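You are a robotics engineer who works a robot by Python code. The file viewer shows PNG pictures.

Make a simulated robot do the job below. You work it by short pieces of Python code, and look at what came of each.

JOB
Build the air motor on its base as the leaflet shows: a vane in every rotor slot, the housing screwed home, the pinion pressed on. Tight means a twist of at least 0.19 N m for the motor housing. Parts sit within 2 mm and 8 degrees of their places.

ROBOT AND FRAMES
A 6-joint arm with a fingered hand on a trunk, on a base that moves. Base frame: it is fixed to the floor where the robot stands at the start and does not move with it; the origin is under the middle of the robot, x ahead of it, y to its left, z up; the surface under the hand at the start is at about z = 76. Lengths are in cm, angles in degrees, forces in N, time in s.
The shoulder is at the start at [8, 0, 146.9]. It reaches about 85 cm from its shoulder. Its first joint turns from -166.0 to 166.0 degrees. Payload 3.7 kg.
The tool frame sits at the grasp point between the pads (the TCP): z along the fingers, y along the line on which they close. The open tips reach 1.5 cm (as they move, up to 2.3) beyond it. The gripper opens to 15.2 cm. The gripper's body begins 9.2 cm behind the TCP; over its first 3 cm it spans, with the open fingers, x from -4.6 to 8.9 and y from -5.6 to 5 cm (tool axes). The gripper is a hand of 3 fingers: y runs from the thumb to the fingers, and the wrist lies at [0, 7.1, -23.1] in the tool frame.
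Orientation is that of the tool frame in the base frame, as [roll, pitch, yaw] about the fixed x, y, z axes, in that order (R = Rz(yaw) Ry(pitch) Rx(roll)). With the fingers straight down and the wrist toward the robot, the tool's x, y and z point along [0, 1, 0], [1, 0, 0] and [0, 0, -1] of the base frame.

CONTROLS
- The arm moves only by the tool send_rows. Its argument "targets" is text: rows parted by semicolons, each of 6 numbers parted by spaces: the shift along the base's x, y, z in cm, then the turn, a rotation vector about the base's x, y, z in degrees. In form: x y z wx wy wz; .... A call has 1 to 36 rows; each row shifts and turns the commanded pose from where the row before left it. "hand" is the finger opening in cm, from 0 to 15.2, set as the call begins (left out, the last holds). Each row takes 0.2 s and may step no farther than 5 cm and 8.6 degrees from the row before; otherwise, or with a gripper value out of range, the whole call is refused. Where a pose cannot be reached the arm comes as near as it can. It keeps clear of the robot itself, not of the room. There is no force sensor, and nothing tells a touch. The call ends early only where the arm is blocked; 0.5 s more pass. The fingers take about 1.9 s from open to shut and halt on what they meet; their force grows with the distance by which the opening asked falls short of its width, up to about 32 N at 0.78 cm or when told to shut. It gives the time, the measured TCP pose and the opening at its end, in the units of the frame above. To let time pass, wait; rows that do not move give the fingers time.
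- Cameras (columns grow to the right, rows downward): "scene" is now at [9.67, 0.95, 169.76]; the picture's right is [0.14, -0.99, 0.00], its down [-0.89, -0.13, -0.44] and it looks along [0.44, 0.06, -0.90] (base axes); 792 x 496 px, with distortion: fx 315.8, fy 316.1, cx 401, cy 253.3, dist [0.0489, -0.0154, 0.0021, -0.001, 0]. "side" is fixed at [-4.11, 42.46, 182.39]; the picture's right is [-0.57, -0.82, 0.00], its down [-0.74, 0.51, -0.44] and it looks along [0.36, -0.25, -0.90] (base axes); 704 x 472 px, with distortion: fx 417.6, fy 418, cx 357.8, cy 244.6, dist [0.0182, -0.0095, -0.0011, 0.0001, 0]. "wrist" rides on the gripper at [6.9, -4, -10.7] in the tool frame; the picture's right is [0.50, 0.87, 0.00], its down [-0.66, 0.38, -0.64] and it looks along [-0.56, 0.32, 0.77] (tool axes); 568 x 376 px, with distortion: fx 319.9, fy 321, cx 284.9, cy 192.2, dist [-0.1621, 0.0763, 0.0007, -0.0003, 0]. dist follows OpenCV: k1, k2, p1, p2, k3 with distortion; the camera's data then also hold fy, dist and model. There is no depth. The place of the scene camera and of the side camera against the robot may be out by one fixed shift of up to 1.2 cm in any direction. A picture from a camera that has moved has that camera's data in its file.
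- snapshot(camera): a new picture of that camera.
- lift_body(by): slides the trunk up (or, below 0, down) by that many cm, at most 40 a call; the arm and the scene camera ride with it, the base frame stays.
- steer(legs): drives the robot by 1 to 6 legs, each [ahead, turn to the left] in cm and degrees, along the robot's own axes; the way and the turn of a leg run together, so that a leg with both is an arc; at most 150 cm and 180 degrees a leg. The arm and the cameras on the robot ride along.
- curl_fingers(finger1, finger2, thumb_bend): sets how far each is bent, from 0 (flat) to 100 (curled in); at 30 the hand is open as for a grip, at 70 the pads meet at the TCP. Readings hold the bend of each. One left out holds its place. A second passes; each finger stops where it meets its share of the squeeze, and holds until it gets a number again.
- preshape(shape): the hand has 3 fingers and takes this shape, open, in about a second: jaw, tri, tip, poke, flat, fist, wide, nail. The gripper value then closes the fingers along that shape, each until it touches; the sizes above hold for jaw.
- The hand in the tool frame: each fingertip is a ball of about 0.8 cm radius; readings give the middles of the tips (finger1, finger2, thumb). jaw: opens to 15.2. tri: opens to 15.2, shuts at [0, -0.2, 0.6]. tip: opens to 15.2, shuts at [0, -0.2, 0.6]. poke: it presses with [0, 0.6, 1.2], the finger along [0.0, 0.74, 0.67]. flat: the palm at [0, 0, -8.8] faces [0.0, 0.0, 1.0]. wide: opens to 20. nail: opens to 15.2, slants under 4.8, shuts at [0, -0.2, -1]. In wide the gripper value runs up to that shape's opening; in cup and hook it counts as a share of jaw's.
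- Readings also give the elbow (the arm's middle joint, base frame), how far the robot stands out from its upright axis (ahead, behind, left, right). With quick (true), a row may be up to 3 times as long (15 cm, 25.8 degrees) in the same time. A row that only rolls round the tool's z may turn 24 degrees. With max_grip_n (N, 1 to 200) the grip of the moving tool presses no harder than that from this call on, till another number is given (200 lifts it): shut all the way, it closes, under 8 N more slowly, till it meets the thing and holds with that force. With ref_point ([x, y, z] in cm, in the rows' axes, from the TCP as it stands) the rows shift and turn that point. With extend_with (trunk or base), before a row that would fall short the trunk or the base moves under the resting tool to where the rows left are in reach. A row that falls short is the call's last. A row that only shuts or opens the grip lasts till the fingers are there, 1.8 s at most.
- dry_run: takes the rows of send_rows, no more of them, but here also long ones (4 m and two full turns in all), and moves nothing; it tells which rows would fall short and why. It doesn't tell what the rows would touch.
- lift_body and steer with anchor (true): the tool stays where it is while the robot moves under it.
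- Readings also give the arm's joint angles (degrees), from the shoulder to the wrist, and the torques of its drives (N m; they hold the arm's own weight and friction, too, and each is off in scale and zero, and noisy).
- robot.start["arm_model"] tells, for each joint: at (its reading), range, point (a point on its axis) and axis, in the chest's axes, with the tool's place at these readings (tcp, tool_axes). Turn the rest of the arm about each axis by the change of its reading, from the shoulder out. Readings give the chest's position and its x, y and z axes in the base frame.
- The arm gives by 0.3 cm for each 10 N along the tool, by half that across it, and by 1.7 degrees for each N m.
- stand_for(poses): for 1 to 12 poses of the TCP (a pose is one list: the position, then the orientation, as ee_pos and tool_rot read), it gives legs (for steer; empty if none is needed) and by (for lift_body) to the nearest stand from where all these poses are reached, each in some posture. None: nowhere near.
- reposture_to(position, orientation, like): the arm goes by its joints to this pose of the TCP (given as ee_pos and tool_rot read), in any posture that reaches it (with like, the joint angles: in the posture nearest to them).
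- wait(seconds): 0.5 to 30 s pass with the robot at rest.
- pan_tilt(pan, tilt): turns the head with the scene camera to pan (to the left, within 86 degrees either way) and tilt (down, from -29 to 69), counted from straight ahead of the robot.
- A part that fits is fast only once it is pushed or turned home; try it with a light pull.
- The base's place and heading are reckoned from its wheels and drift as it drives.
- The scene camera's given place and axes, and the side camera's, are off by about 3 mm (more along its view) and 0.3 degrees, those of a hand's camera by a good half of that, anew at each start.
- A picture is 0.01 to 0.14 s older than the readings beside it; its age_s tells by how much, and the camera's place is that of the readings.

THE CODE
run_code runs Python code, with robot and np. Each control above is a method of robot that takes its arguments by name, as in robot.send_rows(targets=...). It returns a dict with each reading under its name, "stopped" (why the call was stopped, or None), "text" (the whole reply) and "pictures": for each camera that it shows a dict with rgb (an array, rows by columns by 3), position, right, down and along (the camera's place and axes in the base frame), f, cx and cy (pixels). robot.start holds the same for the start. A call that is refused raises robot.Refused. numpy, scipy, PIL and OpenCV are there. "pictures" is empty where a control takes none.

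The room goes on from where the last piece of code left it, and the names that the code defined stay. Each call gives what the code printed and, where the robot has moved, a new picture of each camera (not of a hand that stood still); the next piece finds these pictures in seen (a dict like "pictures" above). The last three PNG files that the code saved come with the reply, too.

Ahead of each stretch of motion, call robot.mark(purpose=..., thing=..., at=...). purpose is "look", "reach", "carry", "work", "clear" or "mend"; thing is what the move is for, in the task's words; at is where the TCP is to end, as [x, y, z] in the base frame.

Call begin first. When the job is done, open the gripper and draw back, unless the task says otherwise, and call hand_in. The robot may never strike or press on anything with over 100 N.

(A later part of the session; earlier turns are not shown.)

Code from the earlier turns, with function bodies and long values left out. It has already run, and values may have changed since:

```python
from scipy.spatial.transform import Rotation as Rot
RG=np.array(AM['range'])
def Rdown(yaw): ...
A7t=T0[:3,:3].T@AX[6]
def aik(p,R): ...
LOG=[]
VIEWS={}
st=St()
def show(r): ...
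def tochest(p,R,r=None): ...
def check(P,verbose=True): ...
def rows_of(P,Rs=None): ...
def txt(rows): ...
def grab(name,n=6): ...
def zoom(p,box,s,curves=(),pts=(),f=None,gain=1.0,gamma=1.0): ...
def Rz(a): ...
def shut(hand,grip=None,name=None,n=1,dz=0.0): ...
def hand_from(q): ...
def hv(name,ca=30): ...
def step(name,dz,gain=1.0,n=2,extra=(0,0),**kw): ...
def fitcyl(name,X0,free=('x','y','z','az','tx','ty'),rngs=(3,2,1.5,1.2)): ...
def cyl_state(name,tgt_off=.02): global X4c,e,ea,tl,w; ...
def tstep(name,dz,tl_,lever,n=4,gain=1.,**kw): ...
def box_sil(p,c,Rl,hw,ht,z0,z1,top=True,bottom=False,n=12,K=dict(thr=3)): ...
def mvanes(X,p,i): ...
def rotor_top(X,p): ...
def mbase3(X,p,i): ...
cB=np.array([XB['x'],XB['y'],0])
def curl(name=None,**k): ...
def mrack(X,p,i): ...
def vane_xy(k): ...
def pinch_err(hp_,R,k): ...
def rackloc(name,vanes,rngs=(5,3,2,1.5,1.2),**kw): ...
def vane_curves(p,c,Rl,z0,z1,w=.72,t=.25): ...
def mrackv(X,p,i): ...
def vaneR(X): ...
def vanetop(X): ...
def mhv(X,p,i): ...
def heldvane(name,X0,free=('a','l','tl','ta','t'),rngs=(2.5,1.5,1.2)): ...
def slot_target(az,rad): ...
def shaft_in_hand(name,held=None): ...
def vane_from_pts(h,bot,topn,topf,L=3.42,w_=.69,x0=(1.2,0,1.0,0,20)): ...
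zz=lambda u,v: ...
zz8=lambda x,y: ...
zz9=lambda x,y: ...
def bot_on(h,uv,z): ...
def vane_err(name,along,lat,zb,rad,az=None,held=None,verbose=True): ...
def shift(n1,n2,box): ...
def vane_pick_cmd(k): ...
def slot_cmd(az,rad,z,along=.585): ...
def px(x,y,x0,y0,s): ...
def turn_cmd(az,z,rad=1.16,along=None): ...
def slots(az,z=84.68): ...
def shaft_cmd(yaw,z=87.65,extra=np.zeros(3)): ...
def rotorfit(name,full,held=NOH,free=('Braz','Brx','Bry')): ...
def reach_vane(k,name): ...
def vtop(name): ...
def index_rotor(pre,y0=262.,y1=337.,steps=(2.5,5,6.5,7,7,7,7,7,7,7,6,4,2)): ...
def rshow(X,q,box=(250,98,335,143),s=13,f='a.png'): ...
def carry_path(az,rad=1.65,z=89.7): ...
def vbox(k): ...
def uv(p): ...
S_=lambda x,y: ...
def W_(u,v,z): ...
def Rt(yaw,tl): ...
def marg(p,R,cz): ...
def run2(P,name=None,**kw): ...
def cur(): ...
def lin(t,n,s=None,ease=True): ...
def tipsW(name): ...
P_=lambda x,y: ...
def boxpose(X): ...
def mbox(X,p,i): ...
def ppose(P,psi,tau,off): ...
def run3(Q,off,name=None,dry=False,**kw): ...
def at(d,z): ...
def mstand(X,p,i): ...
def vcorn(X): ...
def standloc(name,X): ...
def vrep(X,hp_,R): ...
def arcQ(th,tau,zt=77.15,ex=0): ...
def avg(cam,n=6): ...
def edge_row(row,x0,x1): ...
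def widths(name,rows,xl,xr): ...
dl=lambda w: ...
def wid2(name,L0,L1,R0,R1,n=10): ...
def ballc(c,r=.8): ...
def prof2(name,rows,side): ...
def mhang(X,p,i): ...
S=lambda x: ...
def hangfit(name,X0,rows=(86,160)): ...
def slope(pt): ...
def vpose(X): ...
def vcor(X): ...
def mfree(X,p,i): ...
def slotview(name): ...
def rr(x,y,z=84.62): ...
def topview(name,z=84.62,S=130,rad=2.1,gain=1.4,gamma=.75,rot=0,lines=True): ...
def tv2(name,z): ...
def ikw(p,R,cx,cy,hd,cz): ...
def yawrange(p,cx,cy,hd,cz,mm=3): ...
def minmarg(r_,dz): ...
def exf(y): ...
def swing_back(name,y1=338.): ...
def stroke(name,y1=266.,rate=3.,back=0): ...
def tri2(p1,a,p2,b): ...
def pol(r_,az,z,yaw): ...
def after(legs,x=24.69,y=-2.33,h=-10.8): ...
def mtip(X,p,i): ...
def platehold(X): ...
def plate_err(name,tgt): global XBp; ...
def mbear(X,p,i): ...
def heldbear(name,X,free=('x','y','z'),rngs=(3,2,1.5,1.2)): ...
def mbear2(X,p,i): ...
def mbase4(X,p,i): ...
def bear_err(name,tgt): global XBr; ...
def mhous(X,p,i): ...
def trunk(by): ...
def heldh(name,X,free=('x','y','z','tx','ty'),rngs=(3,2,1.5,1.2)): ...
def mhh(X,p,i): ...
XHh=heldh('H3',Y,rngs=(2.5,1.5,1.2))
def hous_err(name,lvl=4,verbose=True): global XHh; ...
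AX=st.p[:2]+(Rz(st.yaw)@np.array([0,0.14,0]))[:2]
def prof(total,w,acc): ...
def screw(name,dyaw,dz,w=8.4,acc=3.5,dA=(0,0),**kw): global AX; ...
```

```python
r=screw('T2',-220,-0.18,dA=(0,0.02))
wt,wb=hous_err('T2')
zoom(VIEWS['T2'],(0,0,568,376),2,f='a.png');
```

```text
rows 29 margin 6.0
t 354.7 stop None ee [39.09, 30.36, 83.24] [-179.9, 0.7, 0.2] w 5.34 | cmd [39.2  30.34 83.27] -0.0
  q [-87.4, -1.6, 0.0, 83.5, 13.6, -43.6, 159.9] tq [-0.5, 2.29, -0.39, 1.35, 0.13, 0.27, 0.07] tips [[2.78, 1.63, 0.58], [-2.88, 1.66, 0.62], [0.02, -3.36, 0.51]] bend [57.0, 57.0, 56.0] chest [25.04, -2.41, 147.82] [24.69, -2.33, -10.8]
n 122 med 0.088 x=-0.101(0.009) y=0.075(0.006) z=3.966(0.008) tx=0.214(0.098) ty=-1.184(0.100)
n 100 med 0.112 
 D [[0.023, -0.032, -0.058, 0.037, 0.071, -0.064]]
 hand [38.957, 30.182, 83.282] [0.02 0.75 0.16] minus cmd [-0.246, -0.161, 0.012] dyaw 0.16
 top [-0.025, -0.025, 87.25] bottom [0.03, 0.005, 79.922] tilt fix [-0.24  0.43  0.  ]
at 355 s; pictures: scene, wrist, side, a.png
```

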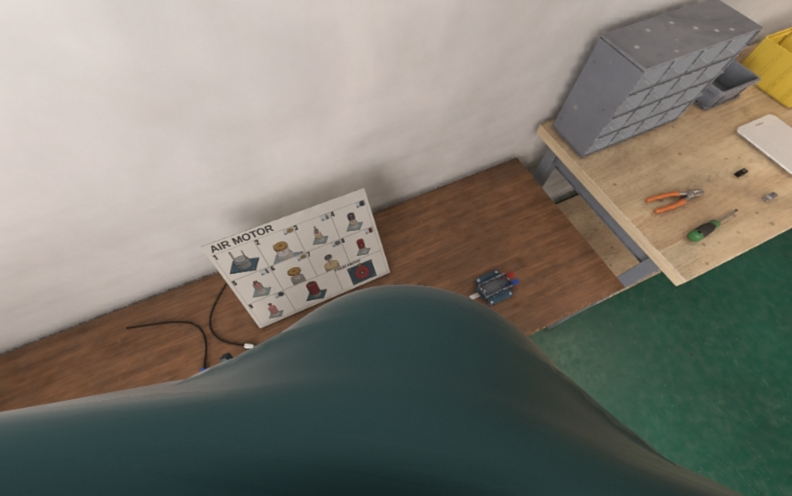

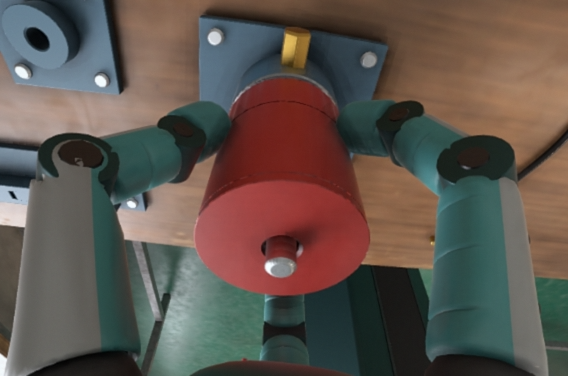

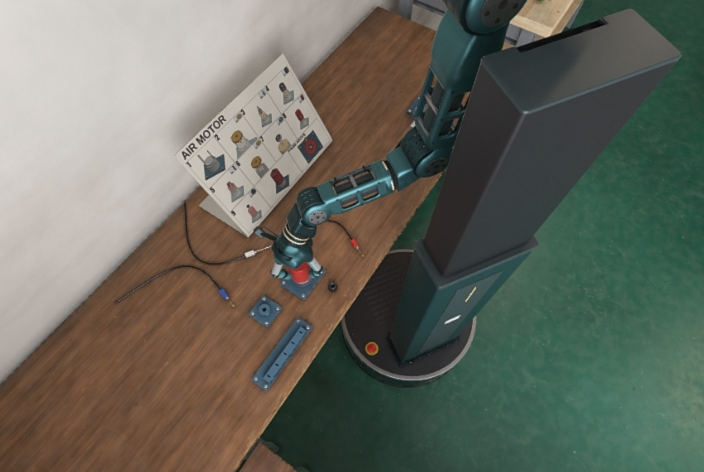

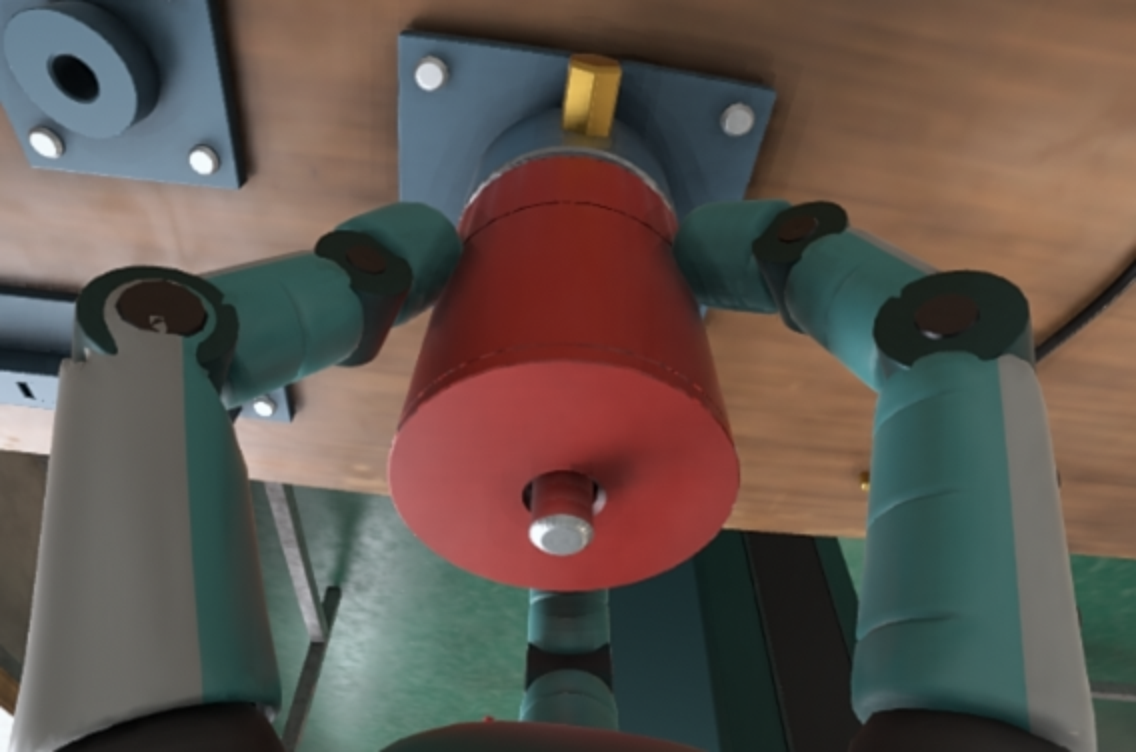

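```python
def swingback(name,yaw1,z1,hand=7.2,w=16,off=(0.0,0.1)):
    """open, roll back about the housing's axis, end upright at yaw1"""
    p1=np.r_[AX-(Rz(yaw1)@np.r_[off,0])[:2],z1];y0=st.yaw;p0=st.p.copy();t0=st.tilt.copy()
    ys=[y0,y0+3,y0+10];ye=[yaw1-10,yaw1-3,yaw1];n=int(np.ceil((ye[0]-12-ys[-1]-12)/w))
    mid=list(np.linspace(ys[-1]+12,ye[0]-12,n+1));pm=np.r_[AX,z1]
    P=[[*p0,y0],[*(p0+pm)/2,ys[1]],[*pm,ys[2]]]+[[*pm,y] for y in mid]+[[*pm,ye[0]],[*(pm+p1)/2,ye[1]],[*p1,ye[2]]];P=np.array(P)
    Rs=[Rot.from_rotvec(np.radians(t0*f)).as_matrix()@Rdown(a[3]) for a,f in zip(P,[1,.5]+[0]*len(P))]
    check(P);rows,p,R=rows_of(P,Rs)
    return P,rows,p,R
def doback(name,yaw1,z1,hand=7.2,**kw):
    P,rows,p,R=swingback(name,yaw1,z1,**kw)
    r=robot.send_rows(targets=txt(rows),hand=hand);st.p,st.R,st.yaw,st.r=p,R,P[-1][3],r;st.tilt=np.zeros(3)
    if r['stopped']: print(r['text'])
    show(r);LOG.append((name,st.p.copy(),st.yaw,{k:v for k,v in r.items() if k!='pictures'}));grab(name);return r
P,rows,p,R=swingback('T3',341,83.25)
print(txt(rows));print(robot.dry_run(targets=txt(rows))['text']);print(A7t)
```

```text
rows 26 min margin 6.9 at 12 end q [ -92.84   -1.63    0.     83.15  -10.28  -42.53 -164.06]
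0.000 0.000 0.000 0.000 -0.000 -0.000; -0.000 0.070 -0.010 -0.003 -0.409 2.999; -0.001 0.070 -0.010 -0.010 -0.409 7.000; 0.000 -0.000 0.000 -0.000 0.000 12.000; 0.000 -0.000 0.000 -0.000 0.000 15.632; 0.000 -0.000 0.000 -0.000 0.000 15.632; 0.000 -0.000 0.000 -0.000 -0.000 15.631; 0.000 -0.000 0.000 -0.000 -0.000 15.632; 0.000 -0.000 0.000 -0.000 -0.000 15.631; 0.000 -0.000 0.000 -0.000 -0.000 15.632; 0.000 -0.000 0.000 -0.000 -0.000 15.631; 0.000 -0.000 0.000 0.000 -0.000 15.632; 0.000 -0.000 0.000 0.000 -0.000 15.632; 0.000 -0.000 0.000 0.000 -0.000 15.631; 0.000 -0.000 0.000 0.000 -0.000 15.632; 0.000 -0.000 0.000 0.000 -0.000 15.631; 0.000 -0.000 0.000 0.000 -0.000 15.632; 0.000 -0.000 0.000 0.000 0.000 15.631; 0.000 -0.000 0.000 0.000 0.000 15.632; 0.000 -0.000 0.000 0.000 0.000 15.632; 0.000 -0.000 0.000 0.000 0.000 15.631; 0.000 -0.000 0.000 0.000 0.000 15.632; 0.000 -0.000 0.000 0.000 0.000 15.631; 0.000 -0.000 0.000 -0.000 0.000 12.000; -0.016 -0.047 0.000 -0.000 0.000 7.000; -0.016 -0.048 0.000 -0.000 0.000 3.000
every row is in reach
fingertips at the last pose, as now bent (base frame): [[41.1, 27.8, 82.5], [35.7, 29.6, 82.4], [40.1, 33.5, 82.5]]
[ 0.   -0.64  0.77]
at 355 s; pictures: scene, wrist, side
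```

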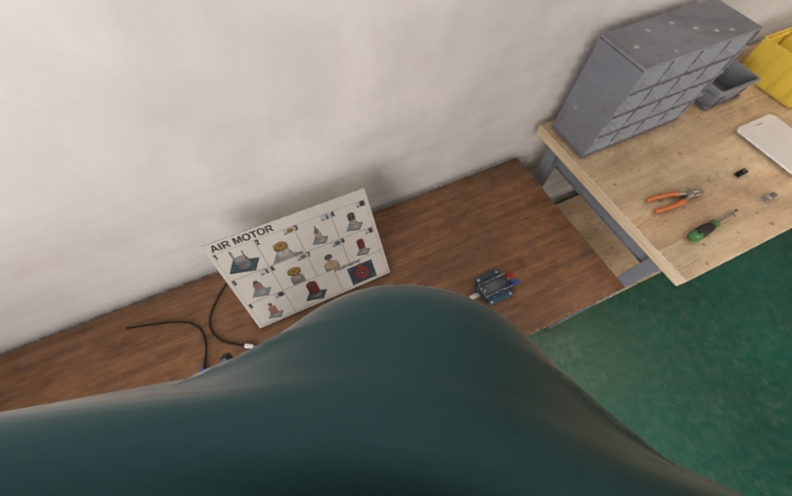

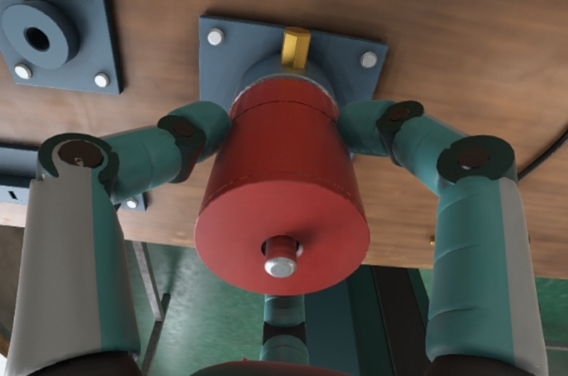

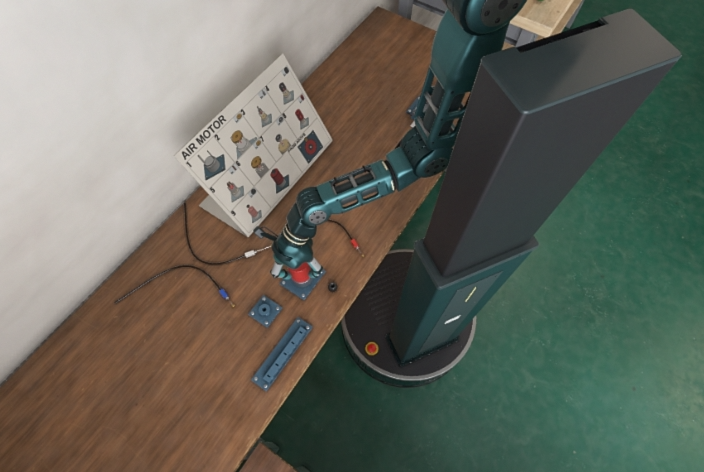

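```python
r=doback('T3',341,83.25)
XHh.update(x=0.0,y=0.1,z=4.1,tx=0,ty=0)
wt,wb=hous_err('T3');wt,wb=hous_err('T3')
zoom(VIEWS['T3'],(0,0,568,376),2,f='a.png');
```

```text
rows 26 min margin 6.9 at 12 end q [ -92.84   -1.63    0.     83.15  -10.28  -42.53 -164.06]
t 361.3 stop None ee [39.0, 30.23, 83.07] [179.9, -0.2, -19.4] w 7.22 | cmd [39.17 30.39 83.25] 341.0
  q [-93.2, -1.8, 0.0, 83.0, -11.1, -42.4, -163.0] tq [-0.39, 4.53, -0.32, 3.12, -0.24, 0.67, -0.01] tips [[3.94, 2.2, 0.64], [-3.88, 2.24, 0.53], [0.0, -4.5, 0.67]] bend [51.0, 51.0, 51.0] chest [24.99, -2.31, 147.67] [24.69, -2.33, -10.8]
n 105 med 0.105 x=0.024(0.011) y=0.066(0.007) z=3.961(0.023) tx=0.371(0.114) ty=-0.335(0.103)
n 102 med 0.127 
 D [[0.094, 0.086, -0.146, 0.058, 0.075, 0.011]]
 hand [38.933, 30.217, 82.972] [ -0.14   0.07 -19.28] minus cmd [-0.237, -0.171, -0.278] dyaw -0.28
 top [0.052, -0.002, 86.932] bottom [0.095, 0.014, 79.604] tilt fix [-0.13  0.33  0.  ]
n 103 med 0.104 x=0.027(0.011) y=0.066(0.007) z=3.964(0.023) tx=0.375(0.115) ty=-0.323(0.104)
n 102 med 0.127 
 D [[0.094, 0.086, -0.146, 0.058, 0.075, 0.011]]
 hand [38.933, 30.217, 82.972] [ -0.14   0.07 -19.28] minus cmd [-0.237, -0.171, -0.278] dyaw -0.28
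 top [0.055, -0.002, 86.935] bottom [0.096, 0.015, 79.607] tilt fix [-0.14  0.32  0.  ]
at 361 s; pictures: scene, wrist, side, a.png
```

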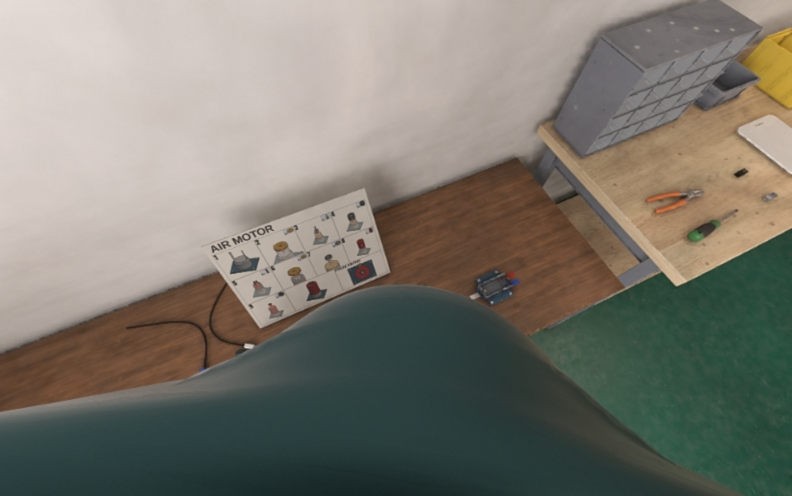

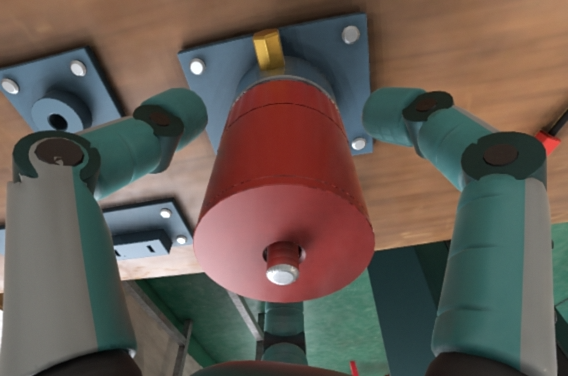

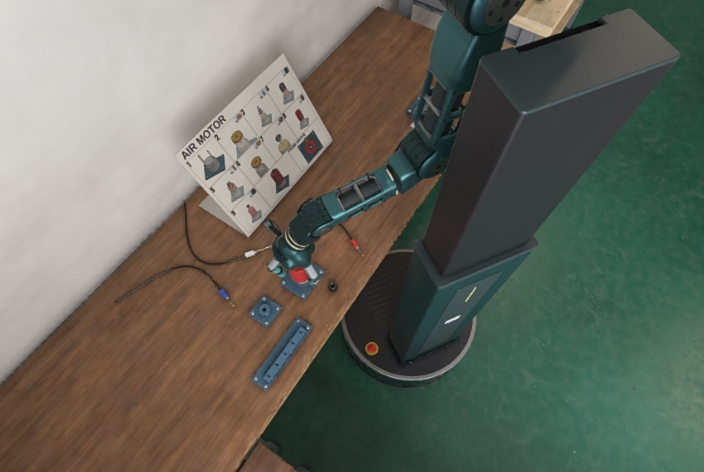

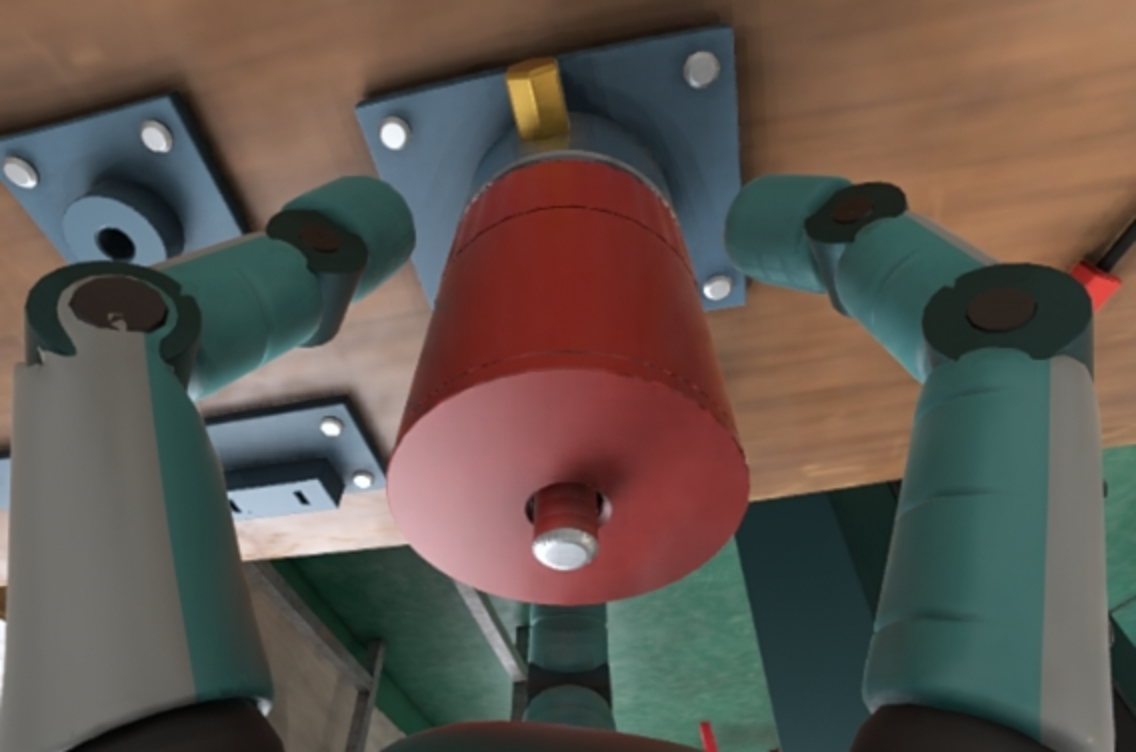

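```python
XHh.update(x=0.0,y=0.07,z=4.28,tx=0.2,ty=-0.1)
wt,wb=hous_err('T3')
zoom(hv('T3'),(130,0,440,320),3,curves=[c for c,k in mhh(XHh,hv('T3'),0)],f='a.png');
```

```text
n 127 med 0.128 x=0.025(0.010) y=0.066(0.006) z=4.317(0.007) tx=0.352(0.089) ty=-0.401(0.112)
n 103 med 0.121 
 D [[0.095, 0.086, -0.145, 0.058, 0.076, 0.009]]
 hand [38.935, 30.217, 82.972] [ -0.14   0.07 -19.28] minus cmd [-0.235, -0.171, -0.278] dyaw -0.28
 top [0.055, -0.001, 87.289] bottom [0.105, 0.01, 79.961] tilt fix [-0.09  0.39  0.  ]
at 361 s; pictures: a.png
```

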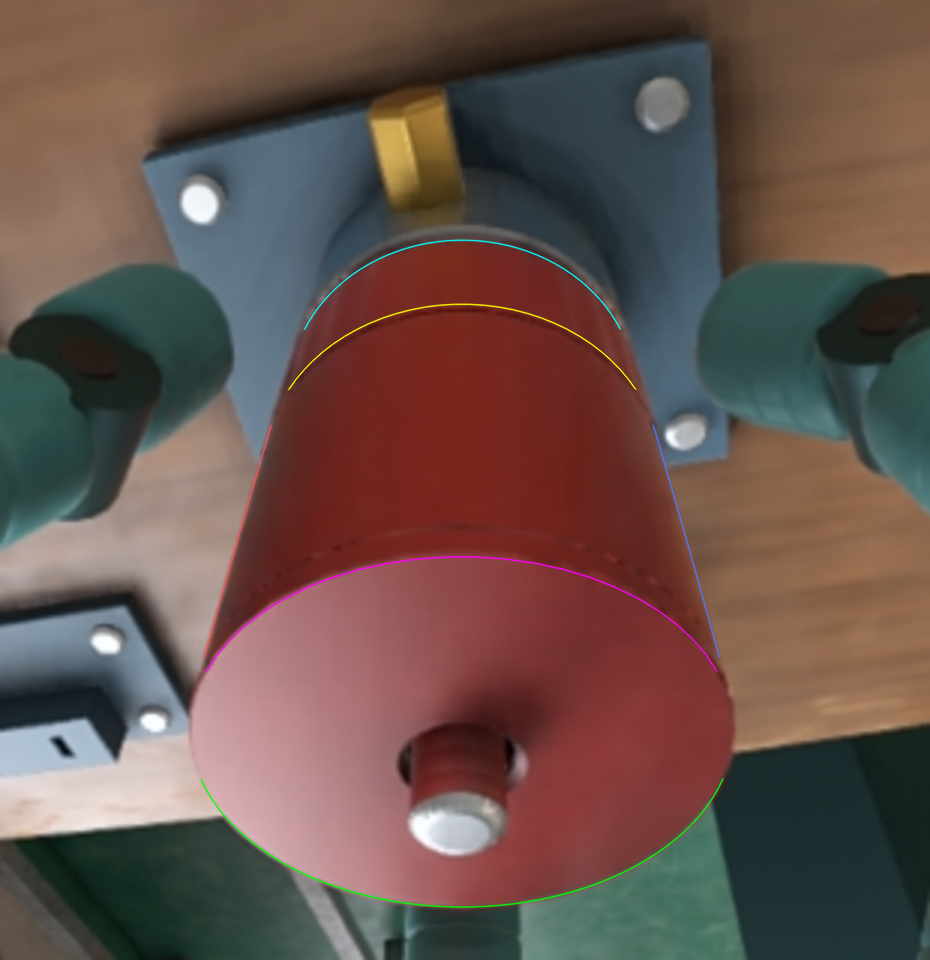

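```python
r=shut(0,8,'T4')
r=screw('T5',-341,-0.18)
XHh.update(z=4.3)
wt,wb=hous_err('T5')
zoom(hv('T5'),(130,0,440,320),3,curves=[c for c,k in mhh(XHh,hv('T5'),0)],f='a.png');
```

```text
rows 1 min margin 7.6 at 0 end q [ -92.69   -1.8     0.     83.73  -10.09  -42.86 -164.35]
t 363.4 stop None ee [38.98, 30.24, 83.06] [-180.0, -0.1, -19.4] w 5.32 | cmd [39.17 30.39 83.25] 341.0
  q [-93.3, -2.0, 0.0, 83.2, -11.3, -42.3, -162.7] tq [-0.71, 2.68, -0.42, 2.29, 0.17, -0.19, 0.08] tips [[3.06, 1.69, 0.56], [-2.94, 1.72, 0.62], [0.0, -3.59, 0.61]] bend [56.0, 56.0, 56.0] chest [24.99, -2.16, 147.78] [24.69, -2.33, -10.8]
rows 43 margin 6.8
t 373.1 stop None ee [39.02, 30.3, 82.89] [-180.0, 0.3, -0.3] w 5.3 | cmd [39.2  30.38 83.07] 0.0
  q [-88.1, -1.7, 0.0, 82.7, 12.3, -42.4, 161.2] tq [-0.15, 3.5, -0.34, 2.84, -0.11, 0.18, -0.01] tips [[3.06, 1.69, 0.56], [-2.93, 1.74, 0.62], [-0.07, -3.35, 0.57]] bend [56.0, 56.0, 57.0] chest [24.97, -2.23, 147.74] [24.69, -2.33, -10.8]
n 118 med 0.173 x=-0.007(0.010) y=0.018(0.007) z=4.273(0.009) tx=0.345(0.105) ty=-0.940(0.124)
n 102 med 0.111 
 D [[0.008, -0.094, -0.1, -0.006, 0.049, -0.014]]
 hand [38.883, 30.234, 82.826] [-0.06  0.35 -0.32] minus cmd [-0.32, -0.149, -0.244] dyaw -0.32
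 top [-0.031, -0.025, 87.099] bottom [0.045, 0.011, 79.772] tilt fix [-0.28  0.59  0.  ]
at 373 s; pictures: scene, wrist, side, a.png
```

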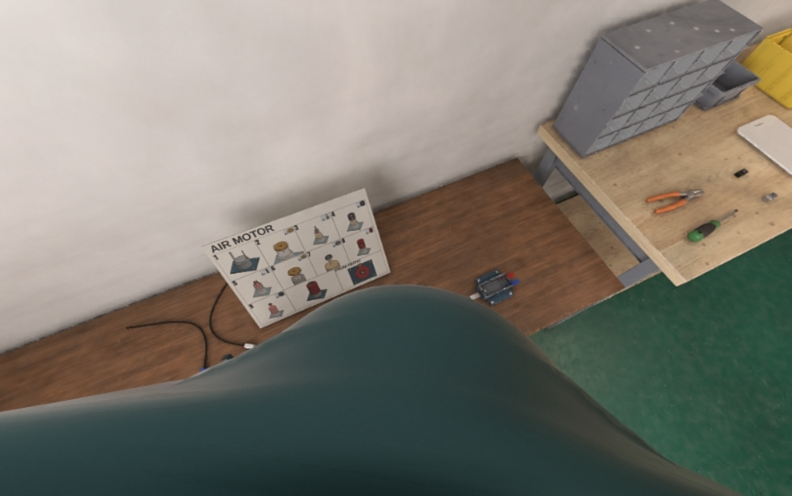

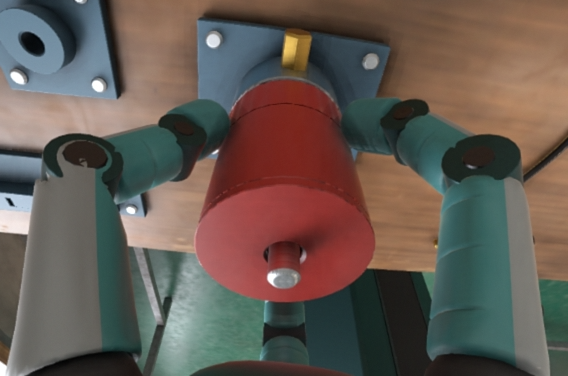

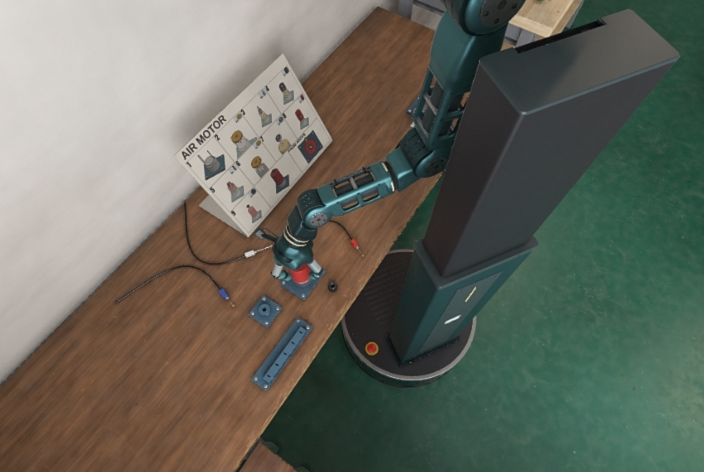

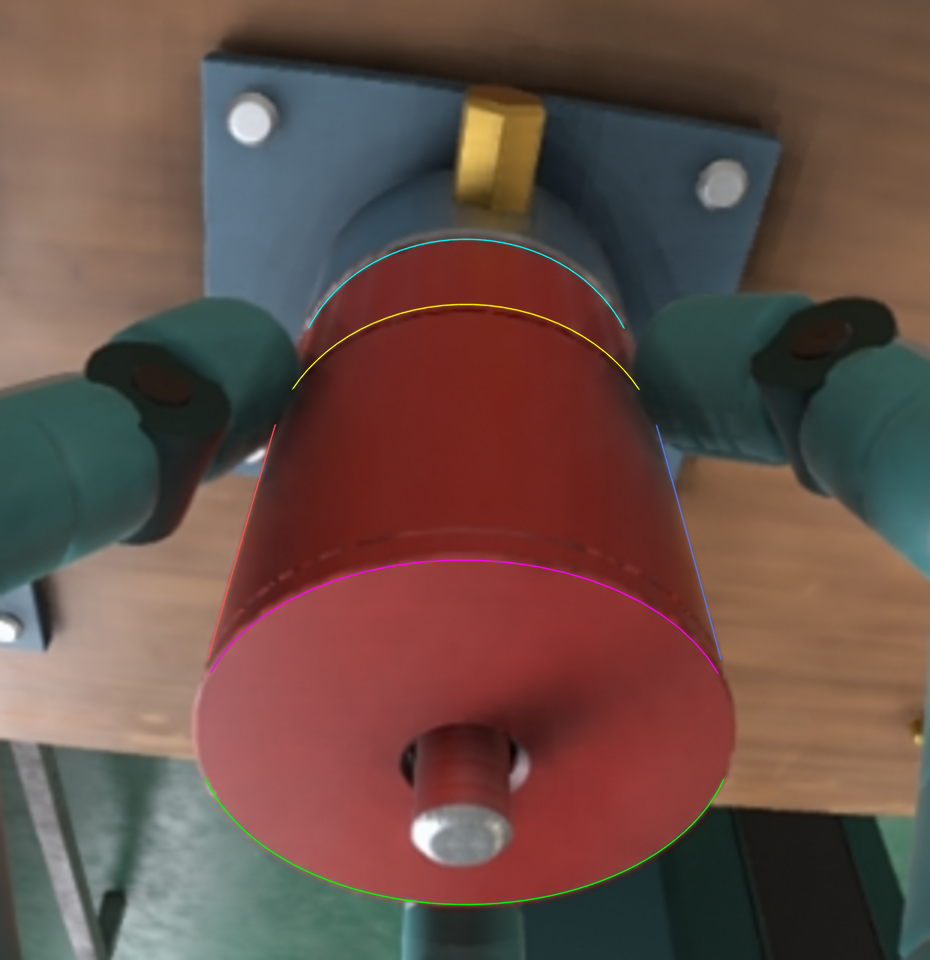

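```python
r=doback('T6',341,83.07)
XHh.update(x=0.0,y=0.07,z=4.28,tx=0.2,ty=-0.3)
wt,wb=hous_err('T6')
r=shut(0,8,'T7')
r=screw('T8',-341,-0.18)
XHh.update(z=4.3)
wt,wb=hous_err('T8')
zoom(hv('T8'),(130,0,440,320),3,f='a.png');
```

```text
rows 26 min margin 6.9 at 12 end q [ -92.64   -1.78    0.     83.17  -10.14  -42.29 -164.28]
t 379.6 stop None ee [38.84, 30.11, 82.9] [180.0, -0.1, -19.3] w 7.24 | cmd [39.17 30.39 83.07] 341.0
  q [-93.3, -1.9, 0.0, 82.7, -11.3, -42.0, -162.7] tq [-0.09, 4.33, -0.47, 3.1, -0.16, 0.85, 0.0] tips [[3.79, 2.19, 0.6], [-3.73, 2.2, 0.58], [0.01, -4.37, 0.6]] bend [51.0, 51.0, 51.0] chest [25.04, -2.18, 147.76] [24.69, -2.33, -10.8]
n 80 med 0.133 x=-0.007(0.016) y=0.076(0.018) z=4.262(0.010) tx=0.630(0.302) ty=0.358(0.248)
n 94 med 0.141 
 D [[0.139, -0.053, 0.001, 0.047, 0.126, -0.024]]
 hand [38.83, 30.131, 82.819] [  0.02  -0.01 -19.35] minus cmd [-0.34, -0.257, -0.251] dyaw -0.35
 top [-0.086, -0.077, 87.08] bottom [-0.1, 0.016, 79.752] tilt fix [-0.73 -0.11  0.  ]
rows 1 min margin 7.9 at 0 end q [ -92.76   -1.91    0.     83.23  -10.26  -42.28 -164.11]
t 381.0 stop None ee [38.86, 30.06, 82.88] [180.0, 0.0, -19.4] w 5.59 | cmd [39.17 30.39 83.07] 341.0
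  q [-93.2, -2.0, 0.0, 82.8, -11.3, -42.0, -162.6] tq [-0.16, 4.49, -0.58, 3.16, -0.2, 0.79, -0.03] tips [[3.04, 1.71, 0.58], [-2.99, 1.74, 0.61], [-0.03, -3.58, 0.64]] bend [57.0, 56.0, 55.0] chest [25.05, -2.16, 147.76] [24.69, -2.33, -10.8]
rows 43 margin 7.4
t 391.2 stop None ee [38.99, 30.07, 82.67] [179.7, 0.0, -0.2] w 5.52 | cmd [39.2  30.38 82.89] 0.0
  q [-88.3, -1.7, 0.0, 82.3, 11.9, -42.1, 161.5] tq [-0.31, 4.96, -0.51, 2.71, 0.1, 0.6, 0.02] tips [[3.04, 1.71, 0.58], [-2.91, 1.65, 0.62], [-0.03, -3.58, 0.64]] bend [56.0, 57.0, 55.0] chest [24.9, -2.35, 147.67] [24.69, -2.33, -10.8]
n 103 med 0.266 x=0.046(0.012) y=0.168(0.012) z=4.318(0.011) tx=-0.596(0.190) ty=0.385(0.185)
n 92 med 0.087 
 D [[0.023, -0.046, -0.067, -0.047, 0.021, -0.004]]
 hand [38.812, 30.065, 82.631] [-0.28  0.07 -0.27] minus cmd [-0.391, -0.318, -0.259] dyaw -0.27
 top [-0.069, -0.028, 86.949] bottom [-0.128, -0.14, 79.621] tilt fix [ 0.88 -0.46  0.  ]
at 391 s; pictures: scene, wrist, side, a.png
```

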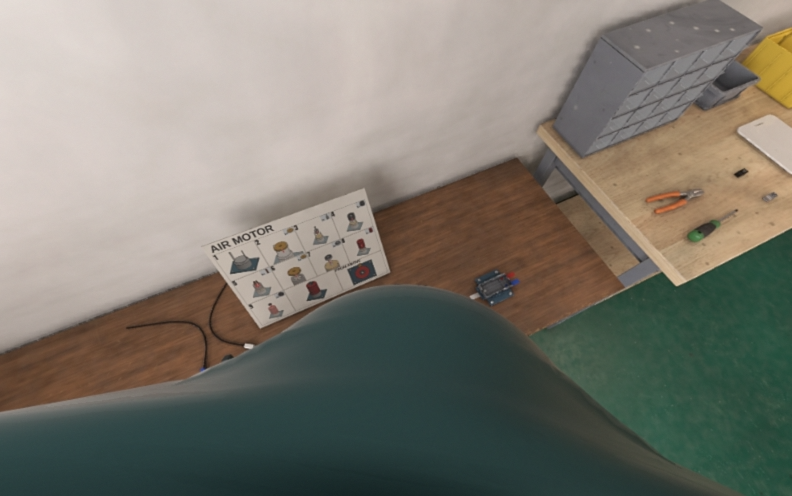

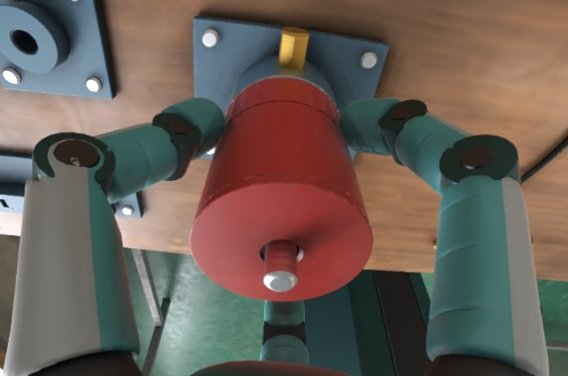

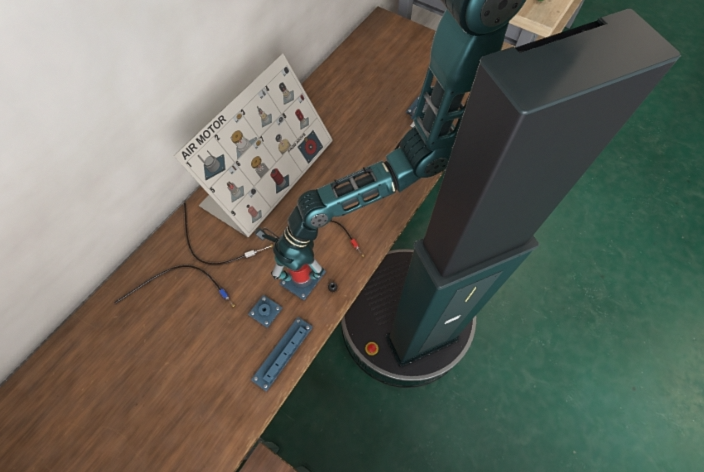

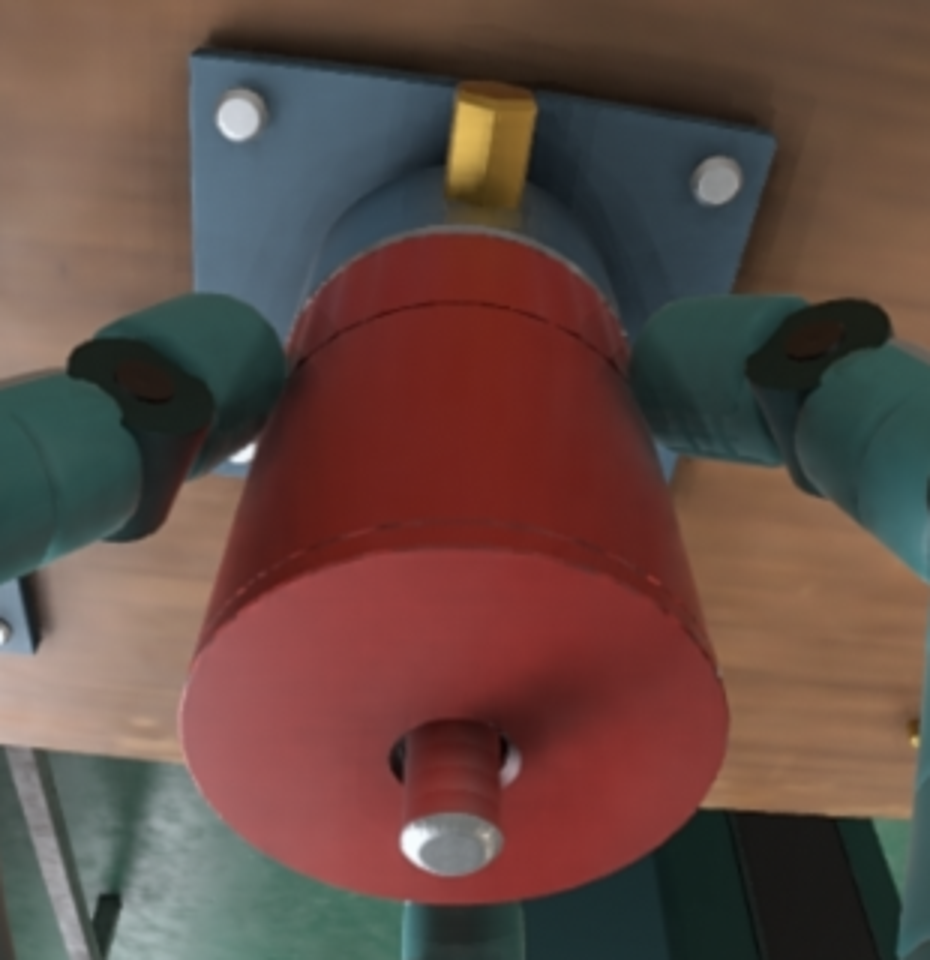

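```python
AX=AX+np.array([0.08,0.08])
r=doback('T9',341,82.89,w=14)
XHh.update(x=0.0,y=0.07,z=4.28,tx=0.2,ty=-0.3)
wt,wb=hous_err('T9')
r=shut(0,8,'T10')
for k in range(3):
    r=screw('T11_%d'%k,-113.6,-0.055)
    if r['joint torques'][6]>0.17 or r['stopped']: break
nm='T11_%d'%k
XHh.update(x=0.0,y=0.07,z=4.28,tx=0.2,ty=-0.3)
wt,wb=hous_err(nm)
zoom(hv(nm),(130,0,440,320),3,f='a.png');
```

```text
rows 29 min margin 7.4 at 28 end q [ -92.39   -1.39    0.     82.45   -9.97  -41.96 -164.58]
t 398.2 stop None ee [39.12, 30.29, 82.74] [-179.9, -0.1, -19.2] w 7.18 | cmd [39.25 30.47 82.89] 341.0
  q [-93.0, -1.6, 0.0, 82.1, -10.9, -41.5, -163.2] tq [0.06, 4.75, -0.45, 3.35, -0.09, 0.87, -0.08] tips [[3.78, 2.13, 0.57], [-3.86, 2.21, 0.59], [-0.03, -4.43, 0.63]] bend [51.0, 51.0, 51.0] chest [24.89, -2.35, 147.67] [24.69, -2.33, -10.8]
n 135 med 0.157 x=-0.023(0.011) y=0.055(0.006) z=4.360(0.008) tx=0.323(0.094) ty=-0.695(0.112)
n 93 med 0.131 
 D [[0.12, 0.024, -0.17, 0.034, 0.054, -0.071]]
 hand [38.931, 30.221, 82.64] [ -0.05   0.05 -19.14] minus cmd [-0.319, -0.247, -0.25] dyaw -0.14
 top [-0.001, 0.001, 86.999] bottom [0.088, 0.007, 79.671] tilt fix [-0.05  0.7   0.  ]
rows 1 min margin 7.4 at 0 end q [ -92.36   -1.39    0.     82.45   -9.95  -41.96 -164.61]
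t 399.5 stop None ee [39.12, 30.29, 82.7] [-180.0, 0.0, -19.3] w 5.38 | cmd [39.25 30.47 82.89] 341.0
  q [-93.0, -1.6, 0.0, 82.0, -10.9, -41.5, -163.1] tq [-0.2, 5.28, -0.56, 3.14, -0.23, 1.01, 0.02] tips [[3.01, 1.71, 0.53], [-3.05, 1.73, 0.58], [0.05, -3.51, 0.66]] bend [56.0, 56.0, 56.0] chest [24.9, -2.32, 147.67] [24.69, -2.33, -10.8]
rows 16 margin 11.7
t 403.2 stop None ee [38.99, 30.38, 82.65] [-180.0, 0.0, -132.8] w 5.43 | cmd [39.21 30.63 82.83] 227.4
  q [-99.6, 20.4, 0.0, 51.7, -29.3, -99.8, -46.4] tq [-0.01, 10.84, -0.53, 3.01, -0.65, 0.38, 0.17] tips [[3.01, 1.71, 0.53], [-3.02, 1.7, 0.59], [0.05, -3.51, 0.66]] bend [56.0, 56.0, 56.0] chest [24.89, -2.38, 147.75] [24.69, -2.33, -10.8]
rows 16 margin 9.0
t 406.9 stop None ee [39.02, 30.42, 82.66] [180.0, 0.1, 113.6] w 5.46 | cmd [39.37 30.6  82.78] 113.8
  q [-82.1, 20.6, 0.0, 51.4, 28.8, -100.2, 45.5] tq [0.6, 10.31, -0.57, 3.23, 0.04, 0.05, -0.01] tips [[3.01, 1.71, 0.53], [-2.97, 1.81, 0.64], [0.05, -3.51, 0.66]] bend [56.0, 56.0, 55.0] chest [24.84, -2.28, 147.83] [24.69, -2.33, -10.8]
rows 16 margin 12.7
t 411.3 stop None ee [39.01, 30.37, 82.55] [179.7, 0.1, 0.2] w 5.47 | cmd [39.28 30.46 82.72] 0.2
  q [-88.1, -1.4, 0.0, 81.7, 12.6, -42.0, 160.5] tq [-0.14, 6.68, -0.55, 4.06, 0.18, 1.44, -0.05] tips [[3.01, 1.71, 0.53], [-3.1, 1.81, 0.56], [0.05, -3.51, 0.66]] bend [56.0, 56.0, 55.0] chest [24.96, -2.3, 147.72] [24.69, -2.33, -10.8]
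n 132 med 0.132 x=-0.028(0.009) y=0.024(0.007) z=4.290(0.008) tx=0.573(0.109) ty=-0.629(0.097)
n 94 med 0.082 
 D [[0.023, 0.112, -0.061, -0.034, 0.052, -0.046]]
 hand [38.92, 30.223, 82.532] [-0.35  0.16  0.2 ] minus cmd [-0.363, -0.239, -0.193] dyaw -0.00
 top [-0.03, -0.008, 86.822] bottom [0.03, 0.021, 79.494] tilt fix [-0.23  0.47  0.  ]
at 411 s; pictures: scene, wrist, side, a.png
```

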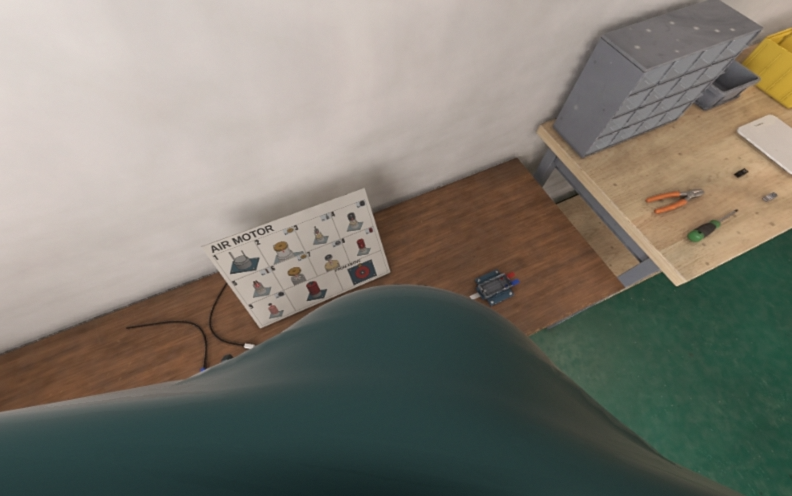

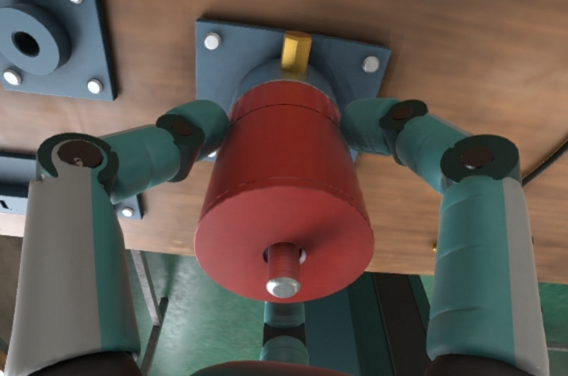

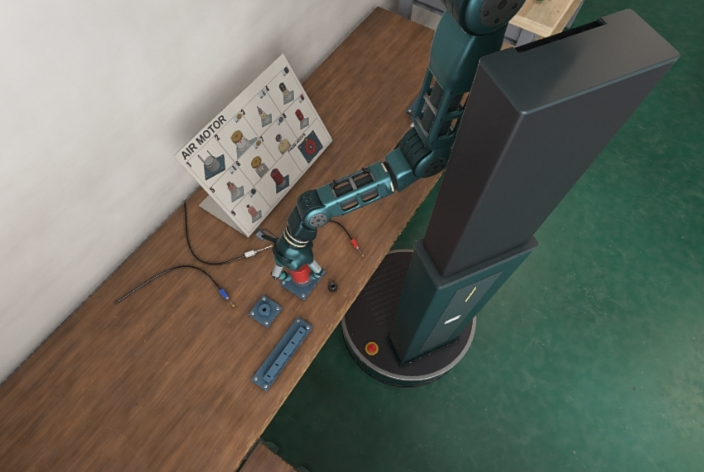

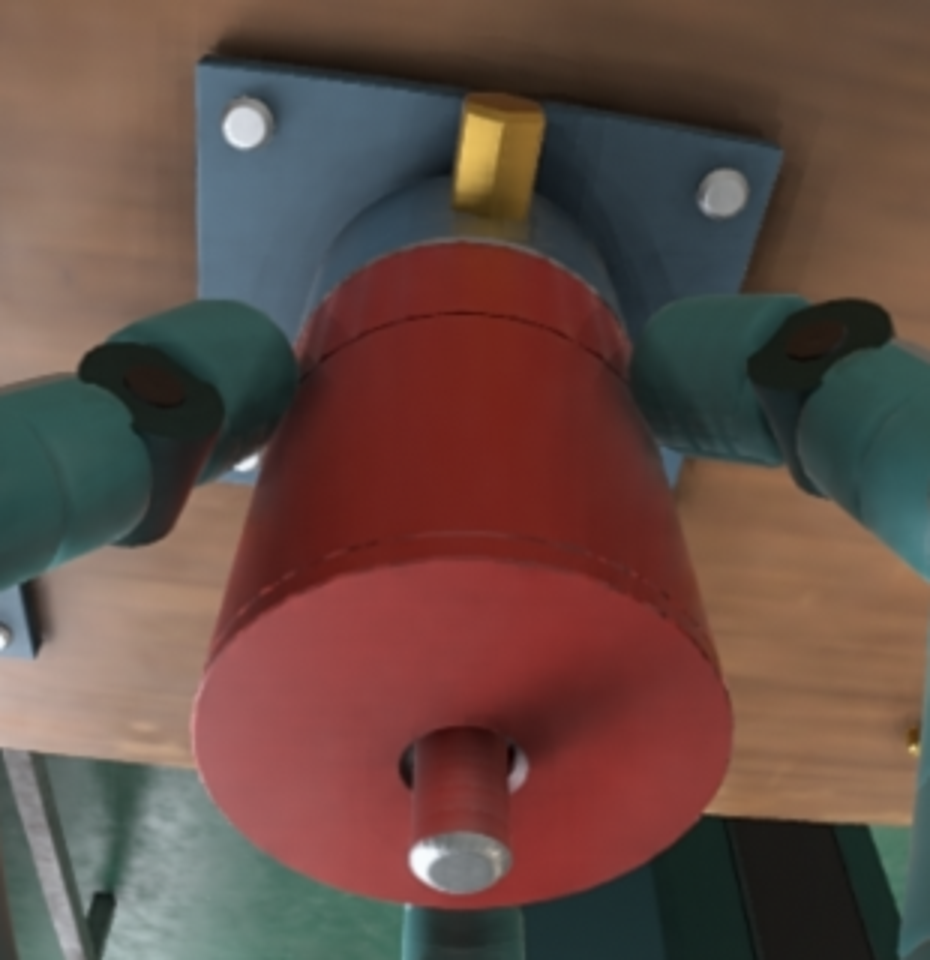

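```python
r=doback('T12',341,82.72,w=14)
XHh.update(x=0.0,y=0.07,z=4.3,tx=0.3,ty=-0.5)
wt,wb=hous_err('T12')
r=shut(0,8,'T13')
for k in range(4):
    r=screw('T14_%d'%k,-85.2,-0.03)
    nm='T14_%d'%k
    XHh.update(x=0.0,y=0.07,z=4.3,tx=0.3,ty=-0.5)
    if r['joint torques'][6]>0.2 or r['stopped'] or k==1: break
wt,wb=hous_err(nm)
zoom(hv(nm),(130,0,440,320),3,f='a.png');
```

```text
rows 29 min margin 7.7 at 28 end q [ -92.48   -1.35    0.     81.94  -10.16  -41.48 -164.31]
t 419.4 stop None ee [38.98, 30.15, 82.78] [179.9, -0.3, -19.0] w 7.12 | cmd [39.25 30.47 82.72] 341.0
  q [-93.3, -1.6, 0.0, 82.2, -11.1, -41.9, -163.1] tq [0.01, 4.63, -0.43, 2.8, -0.05, 0.9, -0.06] tips [[3.77, 2.16, 0.61], [-3.79, 2.2, 0.61], [-0.03, -4.35, 0.49]] bend [51.0, 51.0, 51.0] chest [24.93, -2.34, 147.73] [24.69, -2.33, -10.8]
n 93 med 0.108 x=0.086(0.019) y=0.090(0.009) z=4.357(0.018) tx=0.246(0.174) ty=-0.049(0.342)
n 96 med 0.129 
 D [[0.035, -0.058, -0.011, 0.079, 0.061, 0.028]]
 hand [38.837, 30.21, 82.707] [ -0.18  -0.05 -19.07] minus cmd [-0.413, -0.258, -0.013] dyaw -0.07
 top [0.015, 0.0, 87.064] bottom [0.029, 0.003, 79.735] tilt fix [-0.03  0.11  0.  ]
rows 1 min margin 7.7 at 0 end q [ -92.45   -1.29    0.     81.83  -10.12  -41.45 -164.35]
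t 420.7 stop None ee [39.02, 30.18, 82.75] [179.9, -0.3, -19.0] w 5.38 | cmd [39.25 30.47 82.72] 341.0
  q [-93.2, -1.6, 0.0, 82.2, -11.1, -41.8, -163.1] tq [-0.35, 4.63, -0.5, 2.82, -0.03, 0.49, -0.03] tips [[2.93, 1.74, 0.65], [-3.02, 1.82, 0.68], [-0.04, -3.51, 0.57]] bend [56.0, 56.0, 56.0] chest [24.96, -2.3, 147.73] [24.69, -2.33, -10.8]
rows 13 margin 11.9
t 423.6 stop None ee [38.99, 30.33, 82.72] [-179.9, 0.0, -103.8] w 5.31 | cmd [39.19 30.59 82.69] 255.8
  q [-102.4, 13.3, 0.0, 62.9, -38.5, -88.9, -69.7] tq [-0.81, 7.43, -0.53, 2.55, 0.28, -0.31, 0.17] tips [[2.93, 1.74, 0.65], [-2.99, 1.71, 0.48], [-0.04, -3.51, 0.57]] bend [56.0, 56.0, 57.0] chest [24.99, -2.33, 147.73] [24.69, -2.33, -10.8]
rows 13 margin 9.4
t 426.6 stop None ee [38.97, 30.35, 82.73] [180.0, -0.1, 171.1] w 5.18 | cmd [39.3  30.66 82.66] 170.6
  q [-91.0, 27.9, 0.0, 39.4, -0.6, -107.3, -1.1] tq [-0.14, 9.95, -0.5, 1.77, 0.43, 0.03, 0.07] tips [[2.93, 1.74, 0.65], [-2.89, 1.73, 0.53], [-0.04, -3.32, 0.63]] bend [56.0, 56.0, 57.0] chest [25.11, -2.37, 147.85] [24.69, -2.33, -10.8]
n 119 med 0.196 x=-0.047(0.013) y=0.022(0.011) z=4.332(0.012) tx=1.499(0.148) ty=-1.637(0.147)
n 63 med 0.068 
 D [[0.097, 0.131, -0.041, -0.04, -0.028, 0.045]]
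 hand [39.017, 30.375, 82.804] [ -0.01  -0.05 171.19] minus cmd [-0.281, -0.287, 0.144] dyaw 0.59
 top [0.131, 0.064, 87.136] bottom [-0.111, -0.091, 79.813] tilt fix [ 1.22 -1.89  0.  ]
at 427 s; pictures: scene, wrist, side, a.png
```

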